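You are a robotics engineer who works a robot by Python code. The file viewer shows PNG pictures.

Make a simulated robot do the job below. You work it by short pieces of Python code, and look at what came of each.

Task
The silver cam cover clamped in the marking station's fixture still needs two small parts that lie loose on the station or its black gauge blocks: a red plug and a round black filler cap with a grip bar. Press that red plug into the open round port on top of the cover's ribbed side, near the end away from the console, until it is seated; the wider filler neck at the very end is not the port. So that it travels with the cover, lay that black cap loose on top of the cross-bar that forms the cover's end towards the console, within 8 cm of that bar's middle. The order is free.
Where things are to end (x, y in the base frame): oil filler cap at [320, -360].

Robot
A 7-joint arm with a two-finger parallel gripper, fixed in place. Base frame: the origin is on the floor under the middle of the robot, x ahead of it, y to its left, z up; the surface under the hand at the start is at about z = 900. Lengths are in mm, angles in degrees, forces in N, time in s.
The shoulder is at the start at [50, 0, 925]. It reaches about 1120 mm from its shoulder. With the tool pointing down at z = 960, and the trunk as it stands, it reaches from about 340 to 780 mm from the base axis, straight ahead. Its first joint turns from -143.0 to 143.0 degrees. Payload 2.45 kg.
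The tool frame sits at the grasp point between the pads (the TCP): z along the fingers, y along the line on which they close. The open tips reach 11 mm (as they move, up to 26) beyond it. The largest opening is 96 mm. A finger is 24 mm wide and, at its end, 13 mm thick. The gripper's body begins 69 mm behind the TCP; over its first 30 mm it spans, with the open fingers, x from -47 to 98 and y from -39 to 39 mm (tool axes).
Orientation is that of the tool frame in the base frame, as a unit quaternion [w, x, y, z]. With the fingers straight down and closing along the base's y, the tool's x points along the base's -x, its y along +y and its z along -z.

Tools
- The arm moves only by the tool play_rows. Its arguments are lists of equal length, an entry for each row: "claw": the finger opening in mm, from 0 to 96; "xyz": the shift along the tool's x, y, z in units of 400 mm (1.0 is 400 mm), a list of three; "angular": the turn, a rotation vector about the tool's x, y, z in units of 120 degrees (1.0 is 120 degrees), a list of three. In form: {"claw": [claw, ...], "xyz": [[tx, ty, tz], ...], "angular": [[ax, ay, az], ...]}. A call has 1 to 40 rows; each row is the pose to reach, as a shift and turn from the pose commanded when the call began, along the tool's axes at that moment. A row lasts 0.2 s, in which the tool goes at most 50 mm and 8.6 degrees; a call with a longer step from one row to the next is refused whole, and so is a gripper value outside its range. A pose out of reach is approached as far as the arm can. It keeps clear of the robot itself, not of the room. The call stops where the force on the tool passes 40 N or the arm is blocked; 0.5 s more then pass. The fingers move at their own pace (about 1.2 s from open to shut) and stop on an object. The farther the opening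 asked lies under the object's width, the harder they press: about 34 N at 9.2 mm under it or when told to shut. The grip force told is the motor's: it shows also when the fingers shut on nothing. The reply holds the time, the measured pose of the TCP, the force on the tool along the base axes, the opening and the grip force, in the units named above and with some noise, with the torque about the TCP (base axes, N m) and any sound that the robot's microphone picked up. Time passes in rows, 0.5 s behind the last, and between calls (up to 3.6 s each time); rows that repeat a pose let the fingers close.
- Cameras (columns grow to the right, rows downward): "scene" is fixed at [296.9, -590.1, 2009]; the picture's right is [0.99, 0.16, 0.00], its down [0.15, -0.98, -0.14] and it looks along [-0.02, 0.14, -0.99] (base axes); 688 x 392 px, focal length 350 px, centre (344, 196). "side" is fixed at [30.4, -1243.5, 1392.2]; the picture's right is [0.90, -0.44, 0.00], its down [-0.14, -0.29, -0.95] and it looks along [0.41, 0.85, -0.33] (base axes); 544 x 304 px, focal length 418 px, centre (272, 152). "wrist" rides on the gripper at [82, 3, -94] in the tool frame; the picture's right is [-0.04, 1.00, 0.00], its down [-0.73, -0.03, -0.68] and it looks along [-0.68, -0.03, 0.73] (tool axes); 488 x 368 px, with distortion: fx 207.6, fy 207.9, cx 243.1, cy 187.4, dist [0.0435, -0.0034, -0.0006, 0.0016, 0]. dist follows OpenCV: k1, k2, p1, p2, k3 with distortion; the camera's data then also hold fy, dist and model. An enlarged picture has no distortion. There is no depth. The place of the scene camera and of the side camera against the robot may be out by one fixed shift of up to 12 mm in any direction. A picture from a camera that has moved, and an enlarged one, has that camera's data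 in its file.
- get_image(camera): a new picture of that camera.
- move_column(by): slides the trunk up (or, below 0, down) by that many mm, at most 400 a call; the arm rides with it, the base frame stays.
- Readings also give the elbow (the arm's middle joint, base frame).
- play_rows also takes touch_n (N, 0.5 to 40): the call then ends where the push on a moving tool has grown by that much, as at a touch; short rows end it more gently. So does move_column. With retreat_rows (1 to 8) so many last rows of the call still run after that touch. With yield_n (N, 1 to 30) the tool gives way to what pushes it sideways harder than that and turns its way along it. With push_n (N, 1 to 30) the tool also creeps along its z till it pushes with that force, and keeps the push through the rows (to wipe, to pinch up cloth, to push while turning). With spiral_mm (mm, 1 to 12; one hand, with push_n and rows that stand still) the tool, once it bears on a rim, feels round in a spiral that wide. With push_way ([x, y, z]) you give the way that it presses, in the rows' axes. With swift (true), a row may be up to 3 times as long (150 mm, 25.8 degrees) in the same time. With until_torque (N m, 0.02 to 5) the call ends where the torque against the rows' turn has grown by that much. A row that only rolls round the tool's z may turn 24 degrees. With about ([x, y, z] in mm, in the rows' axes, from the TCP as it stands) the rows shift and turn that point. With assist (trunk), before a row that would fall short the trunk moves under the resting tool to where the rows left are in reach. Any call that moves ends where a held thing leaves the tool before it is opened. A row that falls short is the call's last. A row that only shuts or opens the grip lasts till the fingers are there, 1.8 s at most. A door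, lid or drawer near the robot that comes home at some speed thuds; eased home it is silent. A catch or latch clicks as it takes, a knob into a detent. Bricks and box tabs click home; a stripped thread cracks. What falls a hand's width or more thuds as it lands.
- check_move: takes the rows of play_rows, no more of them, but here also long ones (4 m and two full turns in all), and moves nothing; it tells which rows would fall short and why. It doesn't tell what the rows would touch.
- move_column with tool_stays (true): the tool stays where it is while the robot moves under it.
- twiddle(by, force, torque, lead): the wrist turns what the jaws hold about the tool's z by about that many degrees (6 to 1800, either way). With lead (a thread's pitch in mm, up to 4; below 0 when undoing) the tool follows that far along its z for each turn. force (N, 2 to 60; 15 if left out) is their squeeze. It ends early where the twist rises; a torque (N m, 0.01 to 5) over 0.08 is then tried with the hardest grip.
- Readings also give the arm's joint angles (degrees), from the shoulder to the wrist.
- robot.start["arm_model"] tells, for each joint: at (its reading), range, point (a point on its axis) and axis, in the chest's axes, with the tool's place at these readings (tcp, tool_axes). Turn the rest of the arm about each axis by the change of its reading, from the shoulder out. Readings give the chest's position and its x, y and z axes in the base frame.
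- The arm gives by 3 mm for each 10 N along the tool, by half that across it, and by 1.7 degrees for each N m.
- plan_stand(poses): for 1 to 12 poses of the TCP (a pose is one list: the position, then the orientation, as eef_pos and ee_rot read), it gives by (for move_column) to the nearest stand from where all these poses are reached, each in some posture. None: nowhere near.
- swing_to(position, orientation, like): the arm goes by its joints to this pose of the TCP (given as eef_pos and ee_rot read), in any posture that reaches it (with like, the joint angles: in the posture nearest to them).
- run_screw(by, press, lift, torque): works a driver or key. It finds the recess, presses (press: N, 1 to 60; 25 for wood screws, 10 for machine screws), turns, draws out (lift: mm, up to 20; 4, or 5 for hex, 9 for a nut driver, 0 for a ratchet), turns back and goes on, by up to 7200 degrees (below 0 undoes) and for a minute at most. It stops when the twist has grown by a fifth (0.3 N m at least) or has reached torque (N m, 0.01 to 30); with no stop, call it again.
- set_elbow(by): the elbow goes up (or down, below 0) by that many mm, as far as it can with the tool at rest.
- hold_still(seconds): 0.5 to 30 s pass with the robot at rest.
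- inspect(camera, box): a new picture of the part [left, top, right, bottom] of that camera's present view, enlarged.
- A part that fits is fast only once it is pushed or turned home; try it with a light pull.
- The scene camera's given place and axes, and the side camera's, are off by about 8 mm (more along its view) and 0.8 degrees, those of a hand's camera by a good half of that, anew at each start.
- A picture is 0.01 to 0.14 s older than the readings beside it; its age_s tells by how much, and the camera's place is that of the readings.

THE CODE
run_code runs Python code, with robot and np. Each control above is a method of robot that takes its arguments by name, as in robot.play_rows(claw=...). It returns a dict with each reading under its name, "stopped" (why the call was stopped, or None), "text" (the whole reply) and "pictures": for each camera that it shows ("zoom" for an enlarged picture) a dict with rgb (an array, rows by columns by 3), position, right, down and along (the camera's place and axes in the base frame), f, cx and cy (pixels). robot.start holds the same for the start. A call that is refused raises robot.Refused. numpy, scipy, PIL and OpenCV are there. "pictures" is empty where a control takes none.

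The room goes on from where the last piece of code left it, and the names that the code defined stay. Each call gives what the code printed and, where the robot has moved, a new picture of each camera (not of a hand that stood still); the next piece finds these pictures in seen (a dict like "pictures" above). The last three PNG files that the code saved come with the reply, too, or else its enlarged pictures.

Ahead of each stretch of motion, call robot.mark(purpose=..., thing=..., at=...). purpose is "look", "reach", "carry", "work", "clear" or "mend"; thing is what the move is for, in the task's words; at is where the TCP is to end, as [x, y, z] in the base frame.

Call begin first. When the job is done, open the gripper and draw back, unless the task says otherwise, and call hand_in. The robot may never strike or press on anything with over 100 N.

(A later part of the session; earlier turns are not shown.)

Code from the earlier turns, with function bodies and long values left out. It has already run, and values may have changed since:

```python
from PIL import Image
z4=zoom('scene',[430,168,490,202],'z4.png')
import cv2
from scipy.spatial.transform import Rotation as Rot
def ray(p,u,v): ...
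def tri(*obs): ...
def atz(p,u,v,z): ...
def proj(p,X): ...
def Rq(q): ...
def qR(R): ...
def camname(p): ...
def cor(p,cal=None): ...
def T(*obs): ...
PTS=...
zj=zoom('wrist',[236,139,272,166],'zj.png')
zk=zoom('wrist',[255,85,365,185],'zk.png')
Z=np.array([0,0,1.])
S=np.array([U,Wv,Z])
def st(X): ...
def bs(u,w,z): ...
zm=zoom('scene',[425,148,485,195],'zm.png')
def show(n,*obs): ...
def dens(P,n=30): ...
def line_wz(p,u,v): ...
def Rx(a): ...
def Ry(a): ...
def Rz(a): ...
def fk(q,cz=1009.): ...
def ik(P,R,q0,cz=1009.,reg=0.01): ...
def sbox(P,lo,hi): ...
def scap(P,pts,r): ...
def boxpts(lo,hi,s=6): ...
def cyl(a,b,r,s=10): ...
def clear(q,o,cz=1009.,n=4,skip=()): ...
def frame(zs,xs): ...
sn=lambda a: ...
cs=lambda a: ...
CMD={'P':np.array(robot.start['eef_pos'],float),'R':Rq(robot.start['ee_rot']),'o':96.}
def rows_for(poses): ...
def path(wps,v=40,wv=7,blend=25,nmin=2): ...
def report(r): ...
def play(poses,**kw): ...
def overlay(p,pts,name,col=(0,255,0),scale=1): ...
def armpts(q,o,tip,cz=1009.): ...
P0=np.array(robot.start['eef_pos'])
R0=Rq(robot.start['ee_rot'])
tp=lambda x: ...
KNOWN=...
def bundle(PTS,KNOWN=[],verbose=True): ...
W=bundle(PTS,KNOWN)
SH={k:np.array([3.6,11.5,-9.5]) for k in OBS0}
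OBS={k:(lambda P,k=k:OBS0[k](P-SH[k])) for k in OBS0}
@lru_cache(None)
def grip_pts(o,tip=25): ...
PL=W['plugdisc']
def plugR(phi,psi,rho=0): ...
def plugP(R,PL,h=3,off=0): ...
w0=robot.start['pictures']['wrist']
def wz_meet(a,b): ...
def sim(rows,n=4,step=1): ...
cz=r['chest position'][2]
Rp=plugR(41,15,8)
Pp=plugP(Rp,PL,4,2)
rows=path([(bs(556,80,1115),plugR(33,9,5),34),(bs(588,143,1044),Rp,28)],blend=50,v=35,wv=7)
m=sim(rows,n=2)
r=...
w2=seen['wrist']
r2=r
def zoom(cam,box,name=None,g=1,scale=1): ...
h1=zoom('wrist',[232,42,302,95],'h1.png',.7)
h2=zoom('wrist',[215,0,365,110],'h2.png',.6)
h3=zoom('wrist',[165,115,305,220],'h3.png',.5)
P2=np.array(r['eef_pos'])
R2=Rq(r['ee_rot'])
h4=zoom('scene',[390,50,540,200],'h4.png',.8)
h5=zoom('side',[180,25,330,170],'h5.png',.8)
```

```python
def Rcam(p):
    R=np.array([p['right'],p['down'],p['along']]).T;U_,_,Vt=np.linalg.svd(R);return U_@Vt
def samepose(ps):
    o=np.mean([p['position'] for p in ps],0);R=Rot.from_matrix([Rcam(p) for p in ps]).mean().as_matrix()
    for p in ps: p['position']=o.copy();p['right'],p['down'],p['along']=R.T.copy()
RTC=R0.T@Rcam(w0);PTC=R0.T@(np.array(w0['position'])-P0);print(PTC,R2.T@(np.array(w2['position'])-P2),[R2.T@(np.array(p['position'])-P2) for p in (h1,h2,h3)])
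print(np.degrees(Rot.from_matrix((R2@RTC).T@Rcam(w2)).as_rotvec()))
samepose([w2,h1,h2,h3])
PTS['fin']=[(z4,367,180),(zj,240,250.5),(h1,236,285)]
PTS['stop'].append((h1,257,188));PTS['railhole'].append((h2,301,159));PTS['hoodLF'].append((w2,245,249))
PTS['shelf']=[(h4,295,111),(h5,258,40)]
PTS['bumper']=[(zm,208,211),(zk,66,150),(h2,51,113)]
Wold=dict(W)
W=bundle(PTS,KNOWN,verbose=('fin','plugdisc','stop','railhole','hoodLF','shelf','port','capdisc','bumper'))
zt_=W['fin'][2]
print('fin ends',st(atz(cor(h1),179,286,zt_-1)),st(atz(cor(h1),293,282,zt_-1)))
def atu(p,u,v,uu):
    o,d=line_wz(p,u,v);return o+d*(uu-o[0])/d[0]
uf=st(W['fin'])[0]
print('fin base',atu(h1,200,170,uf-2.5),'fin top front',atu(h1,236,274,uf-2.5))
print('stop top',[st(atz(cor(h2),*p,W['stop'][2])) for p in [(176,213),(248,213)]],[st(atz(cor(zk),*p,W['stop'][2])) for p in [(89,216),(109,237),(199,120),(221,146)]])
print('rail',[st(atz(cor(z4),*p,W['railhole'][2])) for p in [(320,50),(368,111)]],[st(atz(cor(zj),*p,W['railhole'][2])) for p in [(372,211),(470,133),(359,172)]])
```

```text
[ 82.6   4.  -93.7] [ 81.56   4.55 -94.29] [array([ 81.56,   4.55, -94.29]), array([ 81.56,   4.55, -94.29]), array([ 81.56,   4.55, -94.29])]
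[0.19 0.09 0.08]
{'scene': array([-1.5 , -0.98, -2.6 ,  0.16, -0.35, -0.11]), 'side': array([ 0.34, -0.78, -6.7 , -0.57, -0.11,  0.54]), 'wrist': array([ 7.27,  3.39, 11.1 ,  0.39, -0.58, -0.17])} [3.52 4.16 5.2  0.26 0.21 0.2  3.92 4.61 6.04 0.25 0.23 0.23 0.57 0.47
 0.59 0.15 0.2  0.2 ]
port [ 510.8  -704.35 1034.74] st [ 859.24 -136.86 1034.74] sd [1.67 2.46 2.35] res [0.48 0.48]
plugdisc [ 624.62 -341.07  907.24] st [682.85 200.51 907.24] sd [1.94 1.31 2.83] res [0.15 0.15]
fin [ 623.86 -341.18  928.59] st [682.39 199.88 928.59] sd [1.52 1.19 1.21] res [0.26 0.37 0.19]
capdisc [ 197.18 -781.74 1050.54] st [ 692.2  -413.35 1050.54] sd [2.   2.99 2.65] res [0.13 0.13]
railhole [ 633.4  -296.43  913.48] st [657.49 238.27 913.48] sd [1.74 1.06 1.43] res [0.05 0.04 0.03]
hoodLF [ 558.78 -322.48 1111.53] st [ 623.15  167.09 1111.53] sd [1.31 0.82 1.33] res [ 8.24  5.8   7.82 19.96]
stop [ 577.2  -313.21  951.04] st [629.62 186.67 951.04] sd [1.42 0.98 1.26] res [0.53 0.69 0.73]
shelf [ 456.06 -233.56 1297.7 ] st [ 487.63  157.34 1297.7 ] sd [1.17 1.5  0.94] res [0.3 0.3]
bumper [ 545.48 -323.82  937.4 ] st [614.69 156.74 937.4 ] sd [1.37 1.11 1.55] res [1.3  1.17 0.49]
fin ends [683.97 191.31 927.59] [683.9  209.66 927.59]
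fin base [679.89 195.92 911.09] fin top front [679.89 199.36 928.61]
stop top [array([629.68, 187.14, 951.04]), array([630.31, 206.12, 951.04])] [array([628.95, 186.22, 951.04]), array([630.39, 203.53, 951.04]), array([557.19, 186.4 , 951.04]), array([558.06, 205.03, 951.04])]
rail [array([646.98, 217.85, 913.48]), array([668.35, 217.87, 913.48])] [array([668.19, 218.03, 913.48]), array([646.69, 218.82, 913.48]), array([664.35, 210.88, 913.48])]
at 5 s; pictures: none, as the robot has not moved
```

```python
PTS['hoodLF']=PTS['hoodLF'][:3];PTS.pop('bumper')
W=bundle(PTS,KNOWN,verbose=('fin','plugdisc','stop','railhole','hoodLF','shelf','port','capdisc','conn'))
print(proj(cor(w2),W['hoodLF']))
print('shelf low',atu(h5,265,65,495),atu(h5,258,51,487))
for k in ('stop','bumper'): SH[k]=st(W['stop'])-[625.56,176.56,962.79]
for k in ('rail','rail2','table'): SH[k]=st(W['railhole'])-[652.19,226.26,929.82]
for k in ('hood','elbow','conn','cable','laser','plate'): SH[k]=st(W['hoodLF'])-[618.58,155.5,1124.49]
OBS['bracket']=lambda P:np.minimum(sbox(P,(486,156,1284),(625,400,1299)),sbox(P,(486,175,1264),(625,400,1290)))
PL=W['fin']-Z*19.5
print('PL',st(PL))
for phi in (36,38,40):
  for psi,rho in ((12,6),(14,8),(15,9)):
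    R=plugR(phi,psi,rho);P=plugP(R,PL,3.5,1);y=st(R[:,1])
    q,e=ik(P,R,np.array([31,12,1,26,0,1,5.]),cz);print(phi,psi,rho,'az',np.degrees(np.arctan2(-y[0],y[1])).round(1),'el',np.degrees(np.arcsin(y[2])).round(1),q.round(),clear(q,27,cz,n=7))
q2=np.array(r2['joint angles']);q2,_=ik(P2,R2,q2,cz)
def armpts(q,o,tip,cz):
    p,R,H=fk(q,cz);G=[v[::3]@R.T+p for k,v in grip_pts(o,tip).items()]
    for i in range(7,12):
        c,a=H[i];G.append(cyl(c-50*a,c+50*a,34,100))
        if i<11: G.append(cyl(c,H[i+1][0],42,30))
    return np.concatenate(G)
cab=[bs(*(np.array(x)+SH['cable'])) for x in dens([(572,189,1217),(558,203,1191),(543,222,1152),(520,268,1116),(502,299,1090),(480,340,1069)],4)]
overlay(h5,list(armpts(q2,27,25,cz))+cab,'o1.png',scale=2)
overlay(w2,cab+[W['hoodLF']],'o2.png',scale=2)
```

```text
{'scene': array([-2.62, -1.75,  6.84,  0.24, -0.17, -0.12]), 'side': array([-1.74,  1.68,  5.33, -0.28, -0.04,  0.43]), 'wrist': array([ 6.58,  3.17, 11.74,  0.35, -0.38,  0.11])} [3.53 4.06 5.05 0.26 0.22 0.2  3.91 4.49 5.89 0.25 0.23 0.23 0.55 0.48
 0.58 0.16 0.19 0.2 ]
port [ 509.72 -699.37 1036.68] st [ 854.96 -134.11 1036.68] sd [1.65 2.37 2.28] res [0.4 0.4]
plugdisc [ 623.21 -339.7   910.24] st [680.88 200.48 910.24] sd [1.97 1.26 2.86] res [0.05 0.05]
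fin [ 622.76 -339.82  930.38] st [680.65 200.07 930.38] sd [1.52 1.13 1.17] res [0.11 0.09 0.15]
capdisc [ 199.52 -775.94 1050.9 ] st [ 689.75 -407.59 1050.9 ] sd [1.98 2.9  2.59] res [0.12 0.12]
railhole [ 632.27 -295.42  915.61] st [655.97 238.19 915.61] sd [1.76 1.02 1.4 ] res [0.18 0.3  0.35]
hoodLF [ 556.79 -322.17 1115.21] st [ 621.52  165.9  1115.21] sd [1.25 0.75 1.13] res [0.23 0.36 0.28]
stop [ 576.41 -312.17  952.63] st [628.32 186.85 952.63] sd [1.41 0.93 1.2 ] res [0.24 0.35 0.3 ]
conn [ 579.53 -295.32 1211.17] st [ 618.61  200.96 1211.17] sd [1.56 0.96 0.85] res [0.03 0.03]
shelf [ 454.95 -234.52 1297.94] st [ 487.52  155.87 1297.94] sd [1.12 1.46 0.92] res [0.31 0.31]
[273.08 286.72]
shelf low [ 495.   157.2 1268.4] [ 487.    155.43 1285.  ]
PL [680.65 200.07 910.88]
36 12 6 az 7.1 el 3.5 [31. 12. -2. 25.  2.  2.  9.] [(4, 'h11', 'cable'), (7, 'cam', 'stop'), (7, 'l8', 'bracket'), (9, 'finger', 'rail'), (15, 'finger', 'stop'), (15, 'h10', 'cable'), (15, 'h9', 'bracket')]
36 14 8 az 7.5 el 4.7 [31. 12. -0. 25.  1.  2.  7.] [(7, 'cam', 'stop'), (8, 'h11', 'cable'), (9, 'finger', 'rail'), (10, 'l8', 'bracket'), (14, 'h9', 'bracket'), (15, 'finger', 'stop'), (16, 'h10', 'cable')]
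36 15 9 az 7.7 el 5.3 [31. 12.  1. 25.  1.  2.  6.] [(7, 'cam', 'stop'), (9, 'finger', 'rail'), (11, 'h11', 'cable'), (11, 'l8', 'bracket'), (13, 'h9', 'bracket'), (15, 'finger', 'stop'), (17, 'h10', 'cable')]
38 12 6 az 7.3 el 3.7 [31. 12. -2. 26.  3.  1.  8.] [(7, 'cam', 'stop'), (7, 'h11', 'cable'), (9, 'finger', 'rail'), (12, 'finger', 'stop'), (13, 'l8', 'bracket'), (21, 'l10', 'cable'), (22, 'body', 'stop')]
38 14 8 az 7.7 el 4.9 [31. 12. -0. 26.  2.  1.  7.] [(6, 'cam', 'stop'), (9, 'finger', 'rail'), (11, 'h11', 'cable'), (13, 'finger', 'stop'), (17, 'l8', 'bracket'), (21, 'h9', 'bracket'), (22, 'body', 'stop')]
38 15 9 az 7.9 el 5.5 [31. 12.  1. 26.  1.  1.  6.] [(7, 'cam', 'stop'), (9, 'finger', 'rail'), (13, 'finger', 'stop'), (14, 'h11', 'cable'), (18, 'l8', 'bracket'), (20, 'h9', 'bracket'), (22, 'body', 'stop')]
40 12 6 az 7.4 el 3.9 [31. 12. -2. 27.  3. -1.  8.] [(7, 'cam', 'stop'), (8, 'finger', 'rail'), (10, 'finger', 'stop'), (11, 'h11', 'cable'), (19, 'body', 'stop'), (20, 'l8', 'bracket'), (22, 'body', 'bumper')]
40 14 8 az 7.9 el 5.1 [31. 12. -0. 27.  2. -1.  6.] [(7, 'cam', 'stop'), (9, 'finger', 'rail'), (11, 'finger', 'stop'), (15, 'h11', 'cable'), (20, 'body', 'stop'), (22, 'body', 'bumper'), (23, 'finger', 'table')]
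40 15 9 az 8.1 el 5.8 [31. 12.  1. 27.  1. -1.  6.] [(7, 'cam', 'stop'), (9, 'finger', 'rail'), (11, 'finger', 'stop'), (17, 'h11', 'cable'), (20, 'body', 'stop'), (22, 'body', 'bumper'), (23, 'finger', 'table')]
at 5 s; pictures: o1.png, o2.png
```

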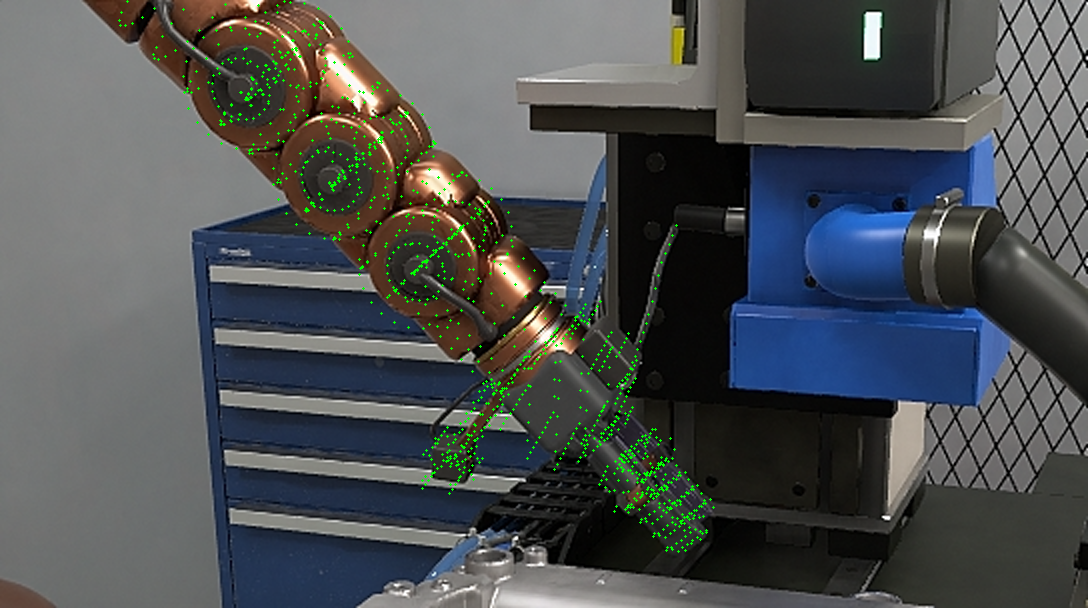

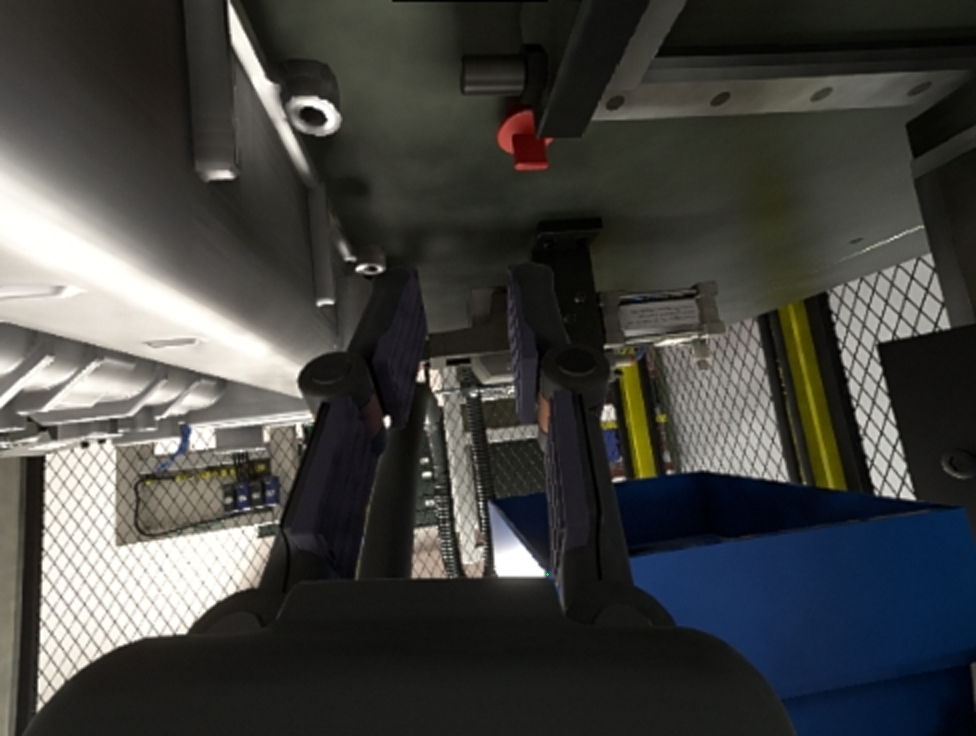

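```python
OBS['pin2']=lambda P:scap(P,[(574,93,950),(574,93,1005)],6)
Rp=plugR(39.5,14,8);Pp=plugP(Rp,PL,3.5,1)
pre=Pp+bs(-13,-3,21)
rows=path([(Pp-Rp[:,2]*70+bs(0,-6,0),Rp,28),(pre,Rp,28)],blend=30,v=25,wv=7)
m=sim(rows,n=4)
robot.mark(purpose='reach',thing='red plug',at=Pp.tolist())
if m>=10: r=play(rows)
```

```text
[ 593.  147. 1039.] [34.  4.  2. 31. -0.  1.  1.] 0.0 [(31, 'finger', 'pin2'), (32, 'body', 'coverend'), (32, 'cam', 'coverend'), (34, 'finger', 'coverend')]
[ 602.  155. 1028.] [34.  5.  2. 30.  1.  1.  2.] 0.0 [(28, 'finger', 'pin2'), (29, 'body', 'coverend'), (35, 'body', 'hood'), (38, 'cam', 'coverend')]
[ 617.  167. 1012.] [32.  6.  1. 30.  2.  1.  3.] 0.0 [(22, 'body', 'hood'), (30, 'h10', 'bracket'), (33, 'finger', 'stop'), (35, 'body', 'coverend')]
[631. 178. 996.] [32.  8.  0. 29.  3.  1.  4.] 0.0 [(18, 'finger', 'stop'), (20, 'body', 'hood'), (29, 'h10', 'bracket'), (29, 'l9', 'bracket')]
[647. 187. 979.] [31.  9.  0. 28.  3.  0.  5.] 0.0 [(16, 'finger', 'stop'), (17, 'body', 'hood'), (17, 'h11', 'cable'), (24, 'l9', 'bracket')]
[657. 192. 968.] [31. 10. -0. 28.  3.  0.  5.] 0.0 [(11, 'h11', 'cable'), (18, 'finger', 'stop'), (22, 'body', 'hood'), (22, 'l9', 'bracket')]
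[662. 194. 962.] [31. 10. -0. 27.  3.  0.  5.] 0.0 [(10, 'h11', 'cable'), (16, 'finger', 'stop'), (20, 'l9', 'bracket'), (21, 'finger', 'rail')]
stopped None | pos [ 605.2 -331.8  961.1] st [662.56 193.32 961.1 ] | err [-0.48 -0.57 -1.13] [-0.1  0.1  0.5]
clock: 7.1
eef_pos: [605.2, -331.8, 961.1]
ee_rot: [0.331, 0.31, 0.889, -0.067]
contact_force: [-0.3, 0.5, 0.3]
wrist_torque: [0.02, -0.01, 0.0]
opening: 26.7
grip_force: 0.0
joint angles: [30.9, 10.3, 0.0, 27.2, 3.3, 0.3, 4.4]
elbow: [339.4, -173.6, 1333.0]
joints allow a turn about the tool's z of: [290.0, -340.0]
trunk travel left (down, up): [-578.0, 62.0]
chest position: [0.1, -0.3, 1004.4]
chest axes: [[1.0, 0.0, 0.0], [0.0, 1.0, 0.0], [0.0, 0.0, 1.0]]
at 7 s; pictures: scene, wrist, side
```

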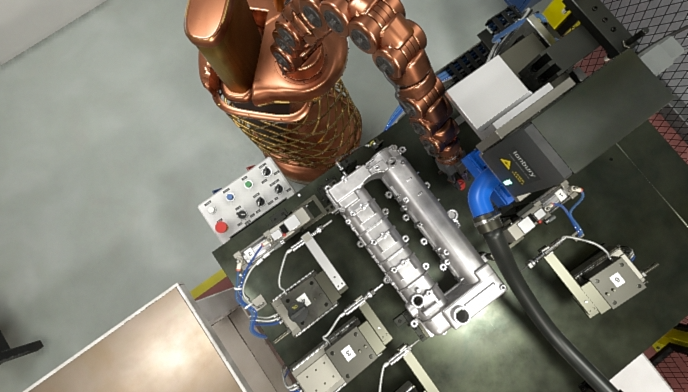

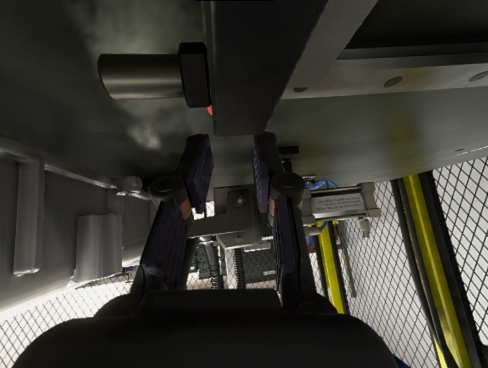

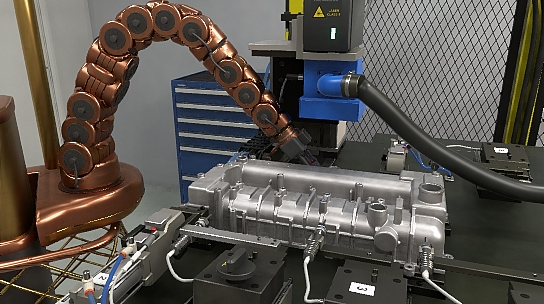

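```python
w3=seen['wrist'];r3=r;P3=np.array(r['eef_pos']);R3=Rq(r['ee_rot'])
i1=zoom('scene',[438,166,482,196],'i1.png',.6)
i2=zoom('wrist',[180,85,310,165],'i2.png',.5)
i3=zoom('side',[165,0,330,165],'i3.png',.8,2)
tips=[P3+R3@np.array(x) for x in [(12,-13.3,25),(12,13.3,25),(-12,-13.3,25),(-12,13.3,25)]]
print([proj(cor(i1),x).round(1) for x in tips],proj(cor(i1),W['fin']))
print([proj(cor(i2),x).round(1) for x in tips],proj(cor(i2),W['stop']),proj(cor(i2),W['railhole']))
```

```text
[array([292.2, 234.7]), array([371.8, 156.4]), array([366.8, 283.4]), array([447.7, 203.7])] [369.77 230.17]
[array([113.5, 212.9]), array([281.3, 206.1]), array([133.9, 335.5]), array([282.4, 330.2])] [143.17 217.7 ] [460.85  41.91]
at 7 s; pictures: i1.png, i2.png, i3.png
```

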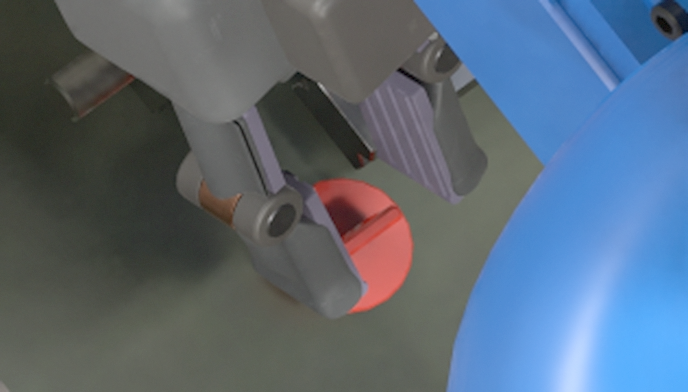

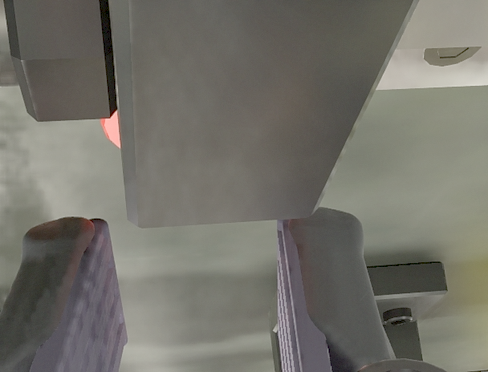

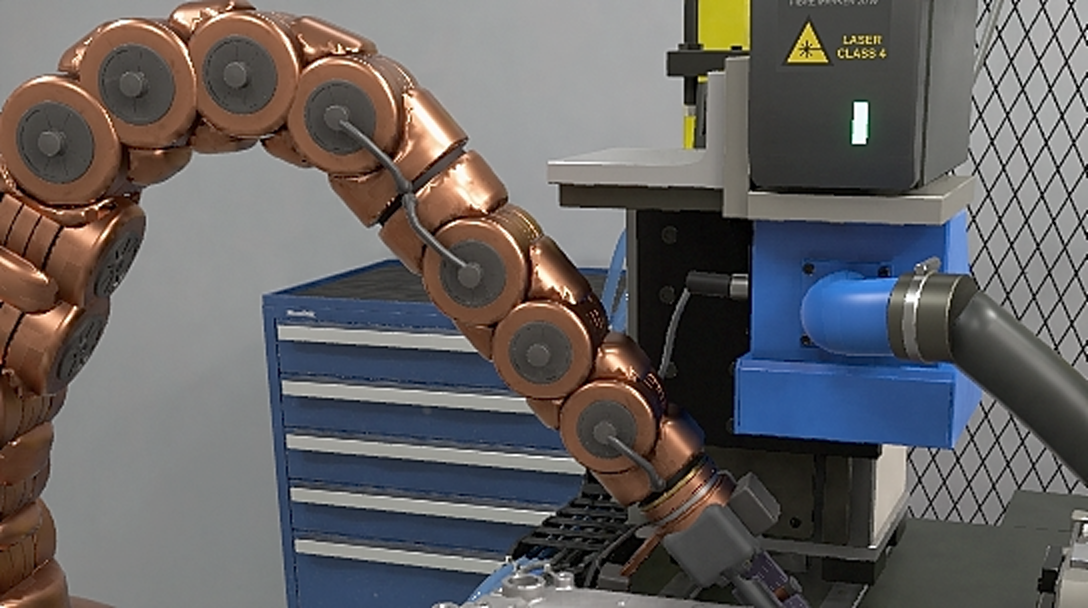

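```python
robot.mark(purpose='reach',thing='red plug',at=Pp.tolist())
rows=path([(Pp+bs(-6,-.5,12),Rp,28),(Pp+Z*.5,Rp,28)],blend=6,v=8)
r=play(rows,touch_n=6)
if r['stopped'] is None:
    r=play([(CMD['P'],Rp,0)])
    j1=zoom('scene',[438,166,482,196],'j1.png',.6)
```

```text
stopped None | pos [ 616.4 -339.1  942.4] st [675.64 196.08 942.4 ] | err [-0.59 -0.8   0.67] [-0.2   0.14  0.46]
clock: 8.8
eef_pos: [616.4, -339.1, 942.4]
ee_rot: [0.331, 0.31, 0.889, -0.068]
contact_force: [0.3, -0.3, 0.4]
wrist_torque: [0.0, 0.0, 0.0]
opening: 26.7
grip_force: 0.1
joint angles: [30.8, 11.6, 0.1, 26.6, 3.2, -0.2, 4.3]
elbow: [352.9, -181.8, 1316.3]
joints allow a turn about the tool's z of: [290.0, -300.0]
trunk travel left (down, up): [-578.0, 62.0]
chest position: [0.1, -0.3, 1004.4]
chest axes: [[1.0, 0.0, 0.0], [0.0, 1.0, 0.0], [0.0, 0.0, 1.0]]
stopped None | pos [ 616.4 -339.1  942.4] st [675.64 196.08 942.4 ] | err [-0.59 -0.8   0.67] [-0.17  0.07 -0.05]
clock: 9.7
eef_pos: [616.4, -339.1, 942.4]
ee_rot: [0.331, 0.314, 0.887, -0.069]
contact_force: [0.1, -0.2, -0.4]
mean force: [0.08, -0.14, 0.45]
wrist_torque: [0.01, -0.01, -0.01]
opening: 18.2
grip_force: 33.5
joint angles: [30.9, 11.6, -0.3, 26.6, 3.8, -0.2, 4.8]
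elbow: [353.2, -180.8, 1313.6]
joints allow a turn about the tool's z of: [290.0, -300.0]
trunk travel left (down, up): [-578.0, 62.0]
chest position: [0.1, -0.3, 1004.4]
chest axes: [[1.0, 0.0, 0.0], [0.0, 1.0, 0.0], [0.0, 0.0, 1.0]]
at 10 s; pictures: scene, wrist, side, j1.png
```

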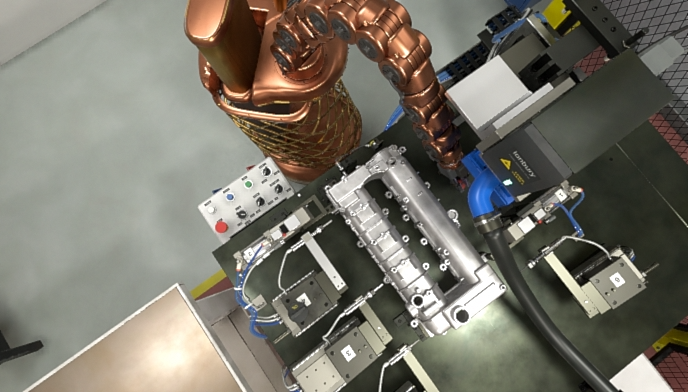

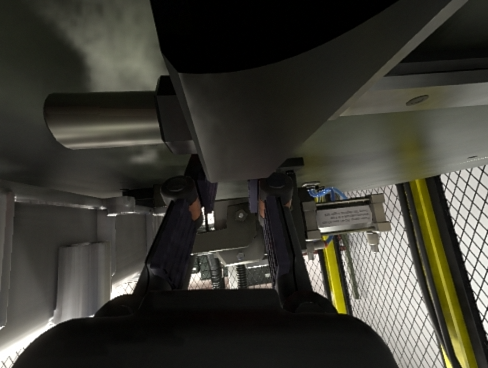

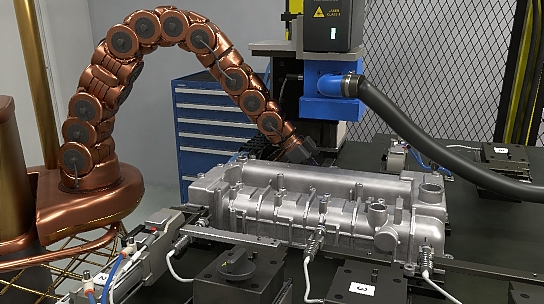

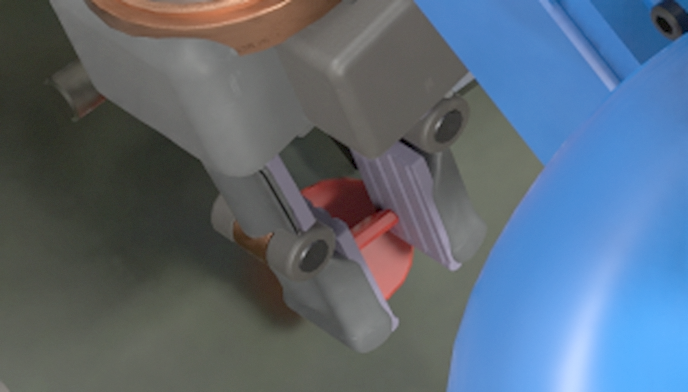

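```python
Pg=np.array(r['eef_pos']);Rg=Rq(r['ee_rot'])
plug_t=Rg.T@(PL-Pg);ax_t=Rg.T@Z;print(plug_t,ax_t)
_gp=grip_pts
HELD={'pts':np.concatenate([cyl(plug_t,plug_t-ax_t*3,17.5,3),cyl(plug_t-ax_t*3,plug_t-ax_t*21,13,4)])}
def grip_pts(o,tip=25):
    G=dict(_gp(o,tip))
    if HELD['pts'] is not None: G['held']=HELD['pts']
    return G
wps=[(Pp+bs(-15,-12,22),plugR(39.5,12,7),0),(Pp+bs(-28,-42,52),plugR(39.5,7,5),0),(Pp+bs(-58,-62,98),plugR(39.5,5,3),0),
     (Pp+bs(-85,-90,160),plugR(39.5,3,2),0),(bs(610,10,1135),plugR(39.5,-2,1),0),(bs(760,-100,1135),plugR(39.5,-9,0),0),(bs(835,-130,1110),plugR(39.5,-11,0),0)]
rows=path(wps,blend=[15,20,25,30,60,50],v=16)
m=sim(rows,n=4)
```

```text
[15.8   0.57 28.01] [-0.63  0.09 -0.77]
[673. 195. 946.] [31. 11. -0. 27.  4. -0.  5.] 0.0 [(3, 'held', 'rail'), (4, 'held', 'table'), (11, 'cam', 'stop'), (12, 'finger', 'rail')]
[667. 190. 953.] [31. 11. -1. 27.  4. -0.  5.] 0.0 [(6, 'held', 'rail'), (12, 'held', 'table'), (13, 'finger', 'stop'), (13, 'h11', 'cable')]
[660. 182. 965.] [32. 10. -1. 28.  5.  0.  6.] 0.0 [(15, 'h11', 'cable'), (17, 'finger', 'stop'), (18, 'held', 'rail'), (18, 'held', 'stop')]
[655. 172. 976.] [33.  9. -2. 28.  5.  0.  6.] 0.0 [(15, 'held', 'stop'), (16, 'body', 'hood'), (19, 'h11', 'cable'), (21, 'finger', 'stop')]
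[650. 162. 987.] [34.  9. -3. 28.  6.  1.  7.] 0.0 [(12, 'body', 'hood'), (16, 'held', 'stop'), (19, 'held', 'bumper'), (22, 'body', 'pin2')]
[644. 154. 998.] [34.  8. -3. 28.  6.  1.  7.] 0.0 [(9, 'body', 'hood'), (16, 'held', 'bumper'), (21, 'held', 'stop'), (23, 'body', 'pin2')]
[ 636.  147. 1011.] [35.  7. -3. 29.  6.  2.  7.] 0.0 [(8, 'body', 'hood'), (17, 'held', 'bumper'), (19, 'h10', 'bracket'), (25, 'l9', 'bracket')]
[ 628.  142. 1023.] [35.  6. -3. 29.  6.  2.  7.] 0.0 [(9, 'body', 'hood'), (19, 'h10', 'bracket'), (24, 'held', 'bumper'), (26, 'l10', 'bracket')]
[ 620.  136. 1036.] [35.  6. -3. 29.  5.  3.  7.] 0.0 [(18, 'body', 'hood'), (22, 'h10', 'bracket'), (26, 'l10', 'bracket'), (27, 'l9', 'bracket')]
[ 614.  131. 1049.] [36.  5. -3. 29.  5.  3.  7.] 0.0 [(22, 'h11', 'bracket'), (25, 'l10', 'bracket'), (27, 'body', 'hood'), (27, 'h10', 'bracket')]
[ 608.  125. 1062.] [36.  4. -3. 29.  5.  4.  7.] 0.0 [(13, 'h11', 'bracket'), (24, 'l10', 'bracket'), (31, 'held', 'pipe'), (32, 'held', 'pin2')]
[ 602.  119. 1075.] [37.  4. -3. 29.  5.  4.  6.] 0.0 [(12, 'h11', 'bracket'), (24, 'l10', 'bracket'), (29, 'held', 'pin2'), (32, 'held', 'pipe')]
[ 597.  111. 1088.] [37.  3. -3. 29.  4.  5.  6.] 0.0 [(11, 'h11', 'bracket'), (24, 'l10', 'bracket'), (32, 'flange', 'bracket'), (32, 'held', 'pin2')]
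[ 594.  100. 1099.] [38.  3. -3. 29.  4.  6.  5.] 0.0 [(10, 'h11', 'bracket'), (29, 'l10', 'bracket'), (35, 'flange', 'bracket'), (35, 'held', 'pipe')]
[ 595.   87. 1108.] [40.  3. -2. 29.  3.  6.  4.] 0.0 [(21, 'h11', 'bracket'), (36, 'held', 'pipe'), (38, 'l10', 'bracket'), (44, 'flange', 'bracket')]
[ 597.   73. 1113.] [41.  2. -2. 28.  3.  7.  3.] 0.0 [(35, 'h11', 'bracket'), (36, 'held', 'pipe'), (49, 'l10', 'bracket'), (53, 'held', 'coverend')]
[ 600.   58. 1118.] [43.  3. -1. 28.  2.  7.  3.] 0.0 [(39, 'held', 'pipe'), (48, 'h11', 'bracket'), (58, 'held', 'coverend'), (60, 'l10', 'bracket')]
[ 604.   43. 1123.] [44.  3. -1. 28.  2.  7.  2.] 0.0 [(43, 'held', 'pipe'), (62, 'h11', 'bracket'), (64, 'held', 'coverend'), (69, 'finger', 'pipe')]
[ 610.   29. 1127.] [46.  3. -0. 27.  1.  8.  1.] 0.0 [(46, 'held', 'pipe'), (71, 'held', 'coverend'), (73, 'finger', 'pipe'), (75, 'h11', 'bracket')]
[ 618.   16. 1130.] [47.  3. -0. 27.  1.  8.  0.] 0.0 [(50, 'held', 'pipe'), (75, 'held', 'ribbed'), (76, 'finger', 'pipe'), (80, 'held', 'coverend')]
[ 627.    3. 1133.] [48.  4.  0. 26.  1.  8. -0.] 0.0 [(54, 'held', 'pipe'), (67, 'held', 'ribbed'), (80, 'finger', 'pipe'), (85, 'finger', 'ribbed')]
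[ 638.   -8. 1134.] [49.  4.  0. 25.  0.  9. -1.] 0.0 [(59, 'held', 'pipe'), (60, 'held', 'ribbed'), (80, 'finger', 'ribbed'), (85, 'finger', 'pipe')]
[ 650.  -19. 1135.] [50.  5.  1. 24.  0.  9. -1.] 0.0 [(54, 'held', 'ribbed'), (64, 'held', 'pipe'), (77, 'finger', 'ribbed'), (83, 'body', 'elbow')]
[ 662.  -28. 1135.] [51.  6.  1. 24. -0. 10. -1.] 0.0 [(50, 'held', 'ribbed'), (69, 'held', 'pipe'), (74, 'finger', 'ribbed'), (81, 'body', 'elbow')]
[ 675.  -37. 1135.] [51.  6.  1. 23. -0. 10. -2.] 0.0 [(48, 'held', 'ribbed'), (72, 'finger', 'ribbed'), (73, 'held', 'pipe'), (81, 'body', 'elbow')]
[ 687.  -47. 1135.] [52.  7.  1. 22. -0. 11. -2.] 0.0 [(47, 'held', 'ribbed'), (72, 'finger', 'ribbed'), (79, 'held', 'pipe'), (83, 'body', 'elbow')]
[ 700.  -56. 1135.] [52.  8.  1. 21. -0. 11. -2.] 0.0 [(46, 'held', 'ribbed'), (72, 'finger', 'ribbed'), (85, 'held', 'pipe'), (87, 'body', 'elbow')]
[ 713.  -65. 1135.] [53.  9.  1. 20. -1. 12. -2.] 0.0 [(45, 'held', 'ribbed'), (72, 'finger', 'ribbed'), (91, 'held', 'pipe'), (92, 'body', 'elbow')]
[ 726.  -75. 1135.] [53. 10.  1. 19. -1. 12. -2.] 0.0 [(45, 'held', 'ribbed'), (71, 'finger', 'ribbed'), (96, 'body', 'elbow'), (97, 'held', 'pipe')]
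[ 739.  -84. 1134.] [54. 10.  1. 18. -1. 13. -2.] 0.0 [(44, 'held', 'ribbed'), (71, 'finger', 'ribbed'), (100, 'body', 'elbow'), (103, 'held', 'pipe')]
[ 752.  -92. 1133.] [54. 11.  1. 17. -1. 13. -2.] 0.0 [(43, 'held', 'ribbed'), (69, 'finger', 'ribbed'), (104, 'cam', 'ribbed'), (105, 'body', 'elbow')]
[ 765. -100. 1131.] [54. 12.  1. 16. -1. 14. -2.] 0.0 [(41, 'held', 'ribbed'), (67, 'finger', 'ribbed'), (102, 'cam', 'ribbed'), (110, 'body', 'elbow')]
[ 779. -107. 1128.] [54. 13.  1. 14. -1. 15. -2.] 0.0 [(38, 'held', 'ribbed'), (64, 'finger', 'ribbed'), (99, 'cam', 'ribbed'), (114, 'body', 'elbow')]
[ 793. -113. 1124.] [55. 14.  1. 13. -1. 15. -2.] 0.0 [(34, 'held', 'ribbed'), (60, 'finger', 'ribbed'), (95, 'cam', 'ribbed'), (113, 'held', 'neck')]
[ 807. -119. 1119.] [55. 15.  1. 12. -1. 16. -2.] 0.0 [(29, 'held', 'ribbed'), (56, 'finger', 'ribbed'), (90, 'cam', 'ribbed'), (100, 'held', 'neck')]
[ 821. -124. 1115.] [55. 16.  1. 10. -1. 17. -2.] 0.0 [(24, 'held', 'ribbed'), (51, 'finger', 'ribbed'), (86, 'cam', 'ribbed'), (88, 'held', 'neck')]
[ 830. -128. 1112.] [55. 17.  1.  9. -0. 17. -1.] 0.0 [(21, 'held', 'ribbed'), (48, 'finger', 'ribbed'), (81, 'held', 'neck'), (83, 'cam', 'ribbed')]
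[ 835. -130. 1110.] [55. 18.  1.  9. -0. 18. -1.] 0.0 [(20, 'held', 'ribbed'), (47, 'finger', 'ribbed'), (77, 'held', 'neck'), (80, 'finger', 'neck')]
at 10 s; pictures: none, as the robot has not moved
```

```python
from scipy.optimize import minimize
import time
def clearf(q,o,cz):
    p,R,H=fk(q,cz);G=[v[::2]@R.T+p for k,v in grip_pts(o).items()]
    for i in range(8,12):
        c,a=H[i];G.append(cyl(c-50*a,c+50*a,34,20))
        if i<11: G.append(cyl(c,H[i+1][0],45,15))
    P=np.concatenate(G)@S.T
    d=np.array([f(P).min() for k,f in OBS.items() if k not in ('table','column','neck','rail2','laser')])
    return -2*np.log(np.exp(-d/2).sum())
t0=time.time();qg=np.array(r['joint angles']);best=[]
for dz,x0 in [(22,(-15,-14,39.5,12)),(50,(-32,-42,40,9)),(80,(-52,-58,41,8)),(115,(-80,-68,43,7)),(150,(-95,-95,44,6))]:
    x0=np.array(x0,float)
    def f(x):
        q,e=ik(Pp+bs(x[0],x[1],dz),plugR(x[2],x[3],8*(1-dz/200)),qg,cz)
        return -clearf(q,18,cz)+0.004*((x-x0)[:2]**2).sum()+0.15*((x-x0)[2:]**2).sum()
    s=minimize(f,x0,method='Nelder-Mead',options=dict(maxfev=70,initial_simplex=np.vstack([x0,x0+np.diag([-6,-6,2,2])])))
    best.append((dz,s.x));print(dz,s.x,-s.fun,time.time()-t0)
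```

```text
22 [ -1.39 -23.58  41.73  11.61] 19.690936102617318 1.3048748970031738
50 [-30.07 -42.3   42.05   8.39] 14.658939132702505 2.6293890476226807
80 [-48.23 -64.77  40.82   8.51] 21.524922255224105 3.915755271911621
115 [-85.66 -48.86  45.69   7.39] 38.05015872293421 5.425634145736694
150 [-130.63  -48.26   44.8     7.78] 37.110931161312664 6.9470391273498535
at 10 s; pictures: none, as the robot has not moved
```

```python
Rport=plugR(39.5,-11,0)
wps=[(Pp+bs(-3,-6,9),plugR(40,13.5,7.7),0),(Pp+bs(-8,-24,24),plugR(41.5,11.6,7),0),(Pp+bs(-28,-45,50),plugR(42,8.5,6),0),(Pp+bs(-50,-62,80),plugR(42,8,5),0),
     (Pp+bs(-90,-68,125),plugR(44.5,7,3),0),(Pp+bs(-105,-105,170),plugR(44,5,2),0),(bs(610,5,1130),plugR(42,-1,1),0),(bs(740,-110,1130),plugR(39.5,-9,0),0),(bs(815,-126,1116),Rport,0)]
rows=path(wps,blend=[6,12,15,20,25,30,60,40],v=16)
m=sim(rows,n=3)
```

```text
[674. 194. 946.] [31. 11. -0. 27.  4. -0.  5.] 0.0 [(5, 'held', 'rail'), (5, 'held', 'table'), (10, 'cam', 'stop')]
[671. 187. 953.] [32. 11. -0. 27.  4. -1.  5.] 0.0 [(11, 'held', 'rail'), (12, 'held', 'table'), (15, 'cam', 'stop')]
[668. 176. 964.] [33. 10. -0. 28.  4. -1.  5.] 0.0 [(19, 'finger', 'stop'), (22, 'held', 'table'), (24, 'cam', 'stop')]
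[661. 166. 974.] [33.  9. -1. 28.  4. -1.  5.] 0.0 [(18, 'body', 'hood'), (20, 'body', 'pin2'), (23, 'held', 'stop')]
[652. 157. 985.] [34.  9. -1. 29.  5. -1.  5.] 0.0 [(16, 'body', 'hood'), (16, 'body', 'pin2'), (21, 'held', 'stop')]
[644. 150. 996.] [34.  8. -2. 29.  5. -1.  5.] 0.0 [(15, 'body', 'hood'), (15, 'body', 'pin2'), (18, 'held', 'bumper')]
[ 636.  143. 1008.] [35.  7. -1. 30.  4. -0.  5.] 0.0 [(16, 'body', 'hood'), (17, 'held', 'bumper'), (22, 'body', 'coverend')]
[ 626.  137. 1019.] [35.  6. -1. 30.  4. -0.  5.] 0.0 [(19, 'body', 'hood'), (21, 'body', 'coverend'), (22, 'held', 'bumper')]
[ 616.  134. 1031.] [35.  5. -1. 30.  4. -0.  4.] 0.0 [(23, 'body', 'coverend'), (27, 'cam', 'coverend'), (29, 'body', 'hood')]
[ 606.  132. 1043.] [35.  4. -2. 31.  4.  0.  4.] 0.0 [(27, 'cam', 'coverend'), (33, 'body', 'coverend'), (34, 'held', 'pin2')]
[ 596.  130. 1055.] [35.  4. -2. 31.  4.  0.  4.] 0.0 [(29, 'cam', 'coverend'), (30, 'held', 'pin2'), (34, 'held', 'pipe')]
[ 587.  125. 1068.] [35.  3. -2. 32.  4.  0.  4.] 0.0 [(24, 'held', 'pin2'), (34, 'held', 'pipe'), (35, 'cam', 'coverend')]
[ 581.  117. 1080.] [36.  2. -2. 32.  3.  1.  4.] 0.0 [(23, 'held', 'pin2'), (34, 'held', 'pipe'), (39, 'h11', 'bracket')]
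[ 577.  108. 1092.] [37.  2. -1. 31.  3.  2.  3.] 0.0 [(30, 'held', 'pin2'), (35, 'held', 'pipe'), (39, 'held', 'coverend')]
[ 575.   96. 1103.] [38.  1. -1. 31.  2.  3.  3.] 0.0 [(35, 'held', 'coverend'), (36, 'held', 'pipe'), (39, 'held', 'pin2')]
[ 577.   83. 1111.] [40.  1. -1. 31.  1.  3.  2.] 0.0 [(38, 'held', 'coverend'), (38, 'held', 'pipe'), (43, 'h11', 'bracket')]
[ 581.   68. 1116.] [42.  1. -0. 30.  1.  4.  1.] 0.0 [(39, 'held', 'pipe'), (44, 'held', 'coverend'), (49, 'h11', 'bracket')]
[ 588.   54. 1119.] [43.  1.  0. 30.  0.  4.  0.] 0.0 [(40, 'held', 'pipe'), (51, 'held', 'coverend'), (58, 'h11', 'bracket')]
[ 594.   40. 1122.] [45.  2.  1. 29. -0.  5. -0.] 0.0 [(42, 'held', 'pipe'), (58, 'held', 'coverend'), (68, 'finger', 'pipe')]
[ 602.   26. 1125.] [46.  2.  1. 29. -0.  6. -1.] 0.0 [(44, 'held', 'pipe'), (66, 'held', 'coverend'), (71, 'finger', 'pipe')]
[ 611.   13. 1127.] [47.  3.  1. 28. -1.  6. -1.] 0.0 [(47, 'held', 'pipe'), (71, 'held', 'ribbed'), (74, 'finger', 'pipe')]
[ 621.    1. 1128.] [48.  3.  1. 27. -1.  7. -2.] 0.0 [(51, 'held', 'pipe'), (62, 'held', 'ribbed'), (77, 'finger', 'pipe')]
[ 631.  -11. 1129.] [49.  4.  2. 27. -1.  7. -2.] 0.0 [(54, 'held', 'ribbed'), (56, 'held', 'pipe'), (75, 'finger', 'ribbed')]
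[ 642.  -23. 1130.] [50.  4.  2. 26. -1.  8. -2.] 0.0 [(48, 'held', 'ribbed'), (61, 'held', 'pipe'), (71, 'finger', 'ribbed')]
[ 654.  -34. 1130.] [51.  5.  2. 25. -2.  8. -3.] 0.0 [(44, 'held', 'ribbed'), (67, 'held', 'pipe'), (68, 'finger', 'ribbed')]
[ 666.  -44. 1130.] [51.  6.  2. 24. -2.  9. -3.] 0.0 [(42, 'held', 'ribbed'), (67, 'finger', 'ribbed'), (73, 'held', 'pipe')]
[ 678.  -55. 1130.] [52.  7.  2. 23. -2.  9. -3.] 0.0 [(41, 'held', 'ribbed'), (67, 'finger', 'ribbed'), (80, 'held', 'pipe')]
[ 690.  -65. 1130.] [53.  7.  2. 22. -2. 10. -3.] 0.0 [(40, 'held', 'ribbed'), (67, 'finger', 'ribbed'), (87, 'held', 'pipe')]
[ 701.  -76. 1130.] [53.  8.  2. 21. -2. 10. -3.] 0.0 [(40, 'held', 'ribbed'), (67, 'finger', 'ribbed'), (95, 'held', 'pipe')]
[ 713.  -86. 1130.] [54.  9.  2. 20. -2. 11. -3.] 0.0 [(40, 'held', 'ribbed'), (67, 'finger', 'ribbed'), (100, 'cam', 'ribbed')]
[ 726.  -96. 1130.] [54. 10.  2. 19. -2. 12. -3.] 0.0 [(39, 'held', 'ribbed'), (66, 'finger', 'ribbed'), (100, 'cam', 'ribbed')]
[ 740. -104. 1128.] [54. 11.  2. 18. -2. 13. -3.] 0.0 [(38, 'held', 'ribbed'), (65, 'finger', 'ribbed'), (99, 'cam', 'ribbed')]
[ 754. -111. 1127.] [54. 12.  2. 16. -2. 13. -3.] 0.0 [(37, 'held', 'ribbed'), (63, 'finger', 'ribbed'), (98, 'cam', 'ribbed')]
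[ 769. -116. 1124.] [54. 13.  2. 15. -2. 14. -3.] 0.0 [(34, 'held', 'ribbed'), (61, 'finger', 'ribbed'), (95, 'cam', 'ribbed')]
[ 784. -119. 1122.] [54. 14.  2. 14. -2. 15. -2.] 0.0 [(32, 'held', 'ribbed'), (58, 'finger', 'ribbed'), (93, 'cam', 'ribbed')]
[ 800. -123. 1119.] [54. 15.  2. 12. -2. 15. -2.] 0.0 [(29, 'held', 'ribbed'), (55, 'finger', 'ribbed'), (90, 'cam', 'ribbed')]
[ 810. -125. 1117.] [55. 16.  2. 11. -1. 16. -1.] 0.0 [(27, 'held', 'ribbed'), (54, 'finger', 'ribbed'), (88, 'cam', 'ribbed')]
[ 815. -126. 1116.] [55. 16.  2. 11. -1. 16. -1.] 0.0 [(26, 'held', 'ribbed'), (53, 'finger', 'ribbed'), (87, 'cam', 'ribbed')]
at 10 s; pictures: none, as the robot has not moved
```

```python
rr=rows[:14]+rows[15:35:2]+rows[35:]
port=W['port']
robot.mark(purpose='carry',thing='red plug',at=(port+Z*3-Rport@plug_t).tolist())
t=robot.check_move(**rows_for(rr))['text'];print(t)
if 'every row' in t:
    r=play(rr);r4=r;P4=np.array(r['eef_pos']);R4=Rq(r['ee_rot'])
    k1=zoom('wrist',[165,45,305,165],'k1.png',.8,2)
    k2=zoom('side',[335,160,415,220],'k2.png',.8,2)
    k3=zoom('scene',[385,268,445,312],'k3.png',.8,1)
```

```text
every row is in reach
stopped None | pos [ 488.  -665.1 1115.7] st [ 815.36 -125.23 1115.7 ] | err [ 0.8   0.29 -0.3 ] [0.08 0.16 0.22]
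clock: 15.5
eef_pos: [488.0, -665.1, 1115.7]
ee_rot: [0.297, 0.44, 0.832, -0.158]
contact_force: [1.1, 0.4, 0.7]
wrist_torque: [-0.02, -0.02, -0.01]
opening: 18.2
grip_force: 33.6
joint angles: [52.0, 16.1, 3.3, 10.5, -3.6, 16.7, -1.5]
elbow: [271.3, -337.3, 1342.1]
joints allow a turn about the tool's z of: [170.0, -170.0]
trunk travel left (down, up): [-578.0, 62.0]
chest position: [0.1, -0.4, 1004.4]
chest axes: [[1.0, 0.0, 0.0], [0.0, 1.0, 0.0001], [0.0, -0.0001, 1.0]]
at 15 s; pictures: scene, wrist, side, k1.png, k2.png, k3.png
```

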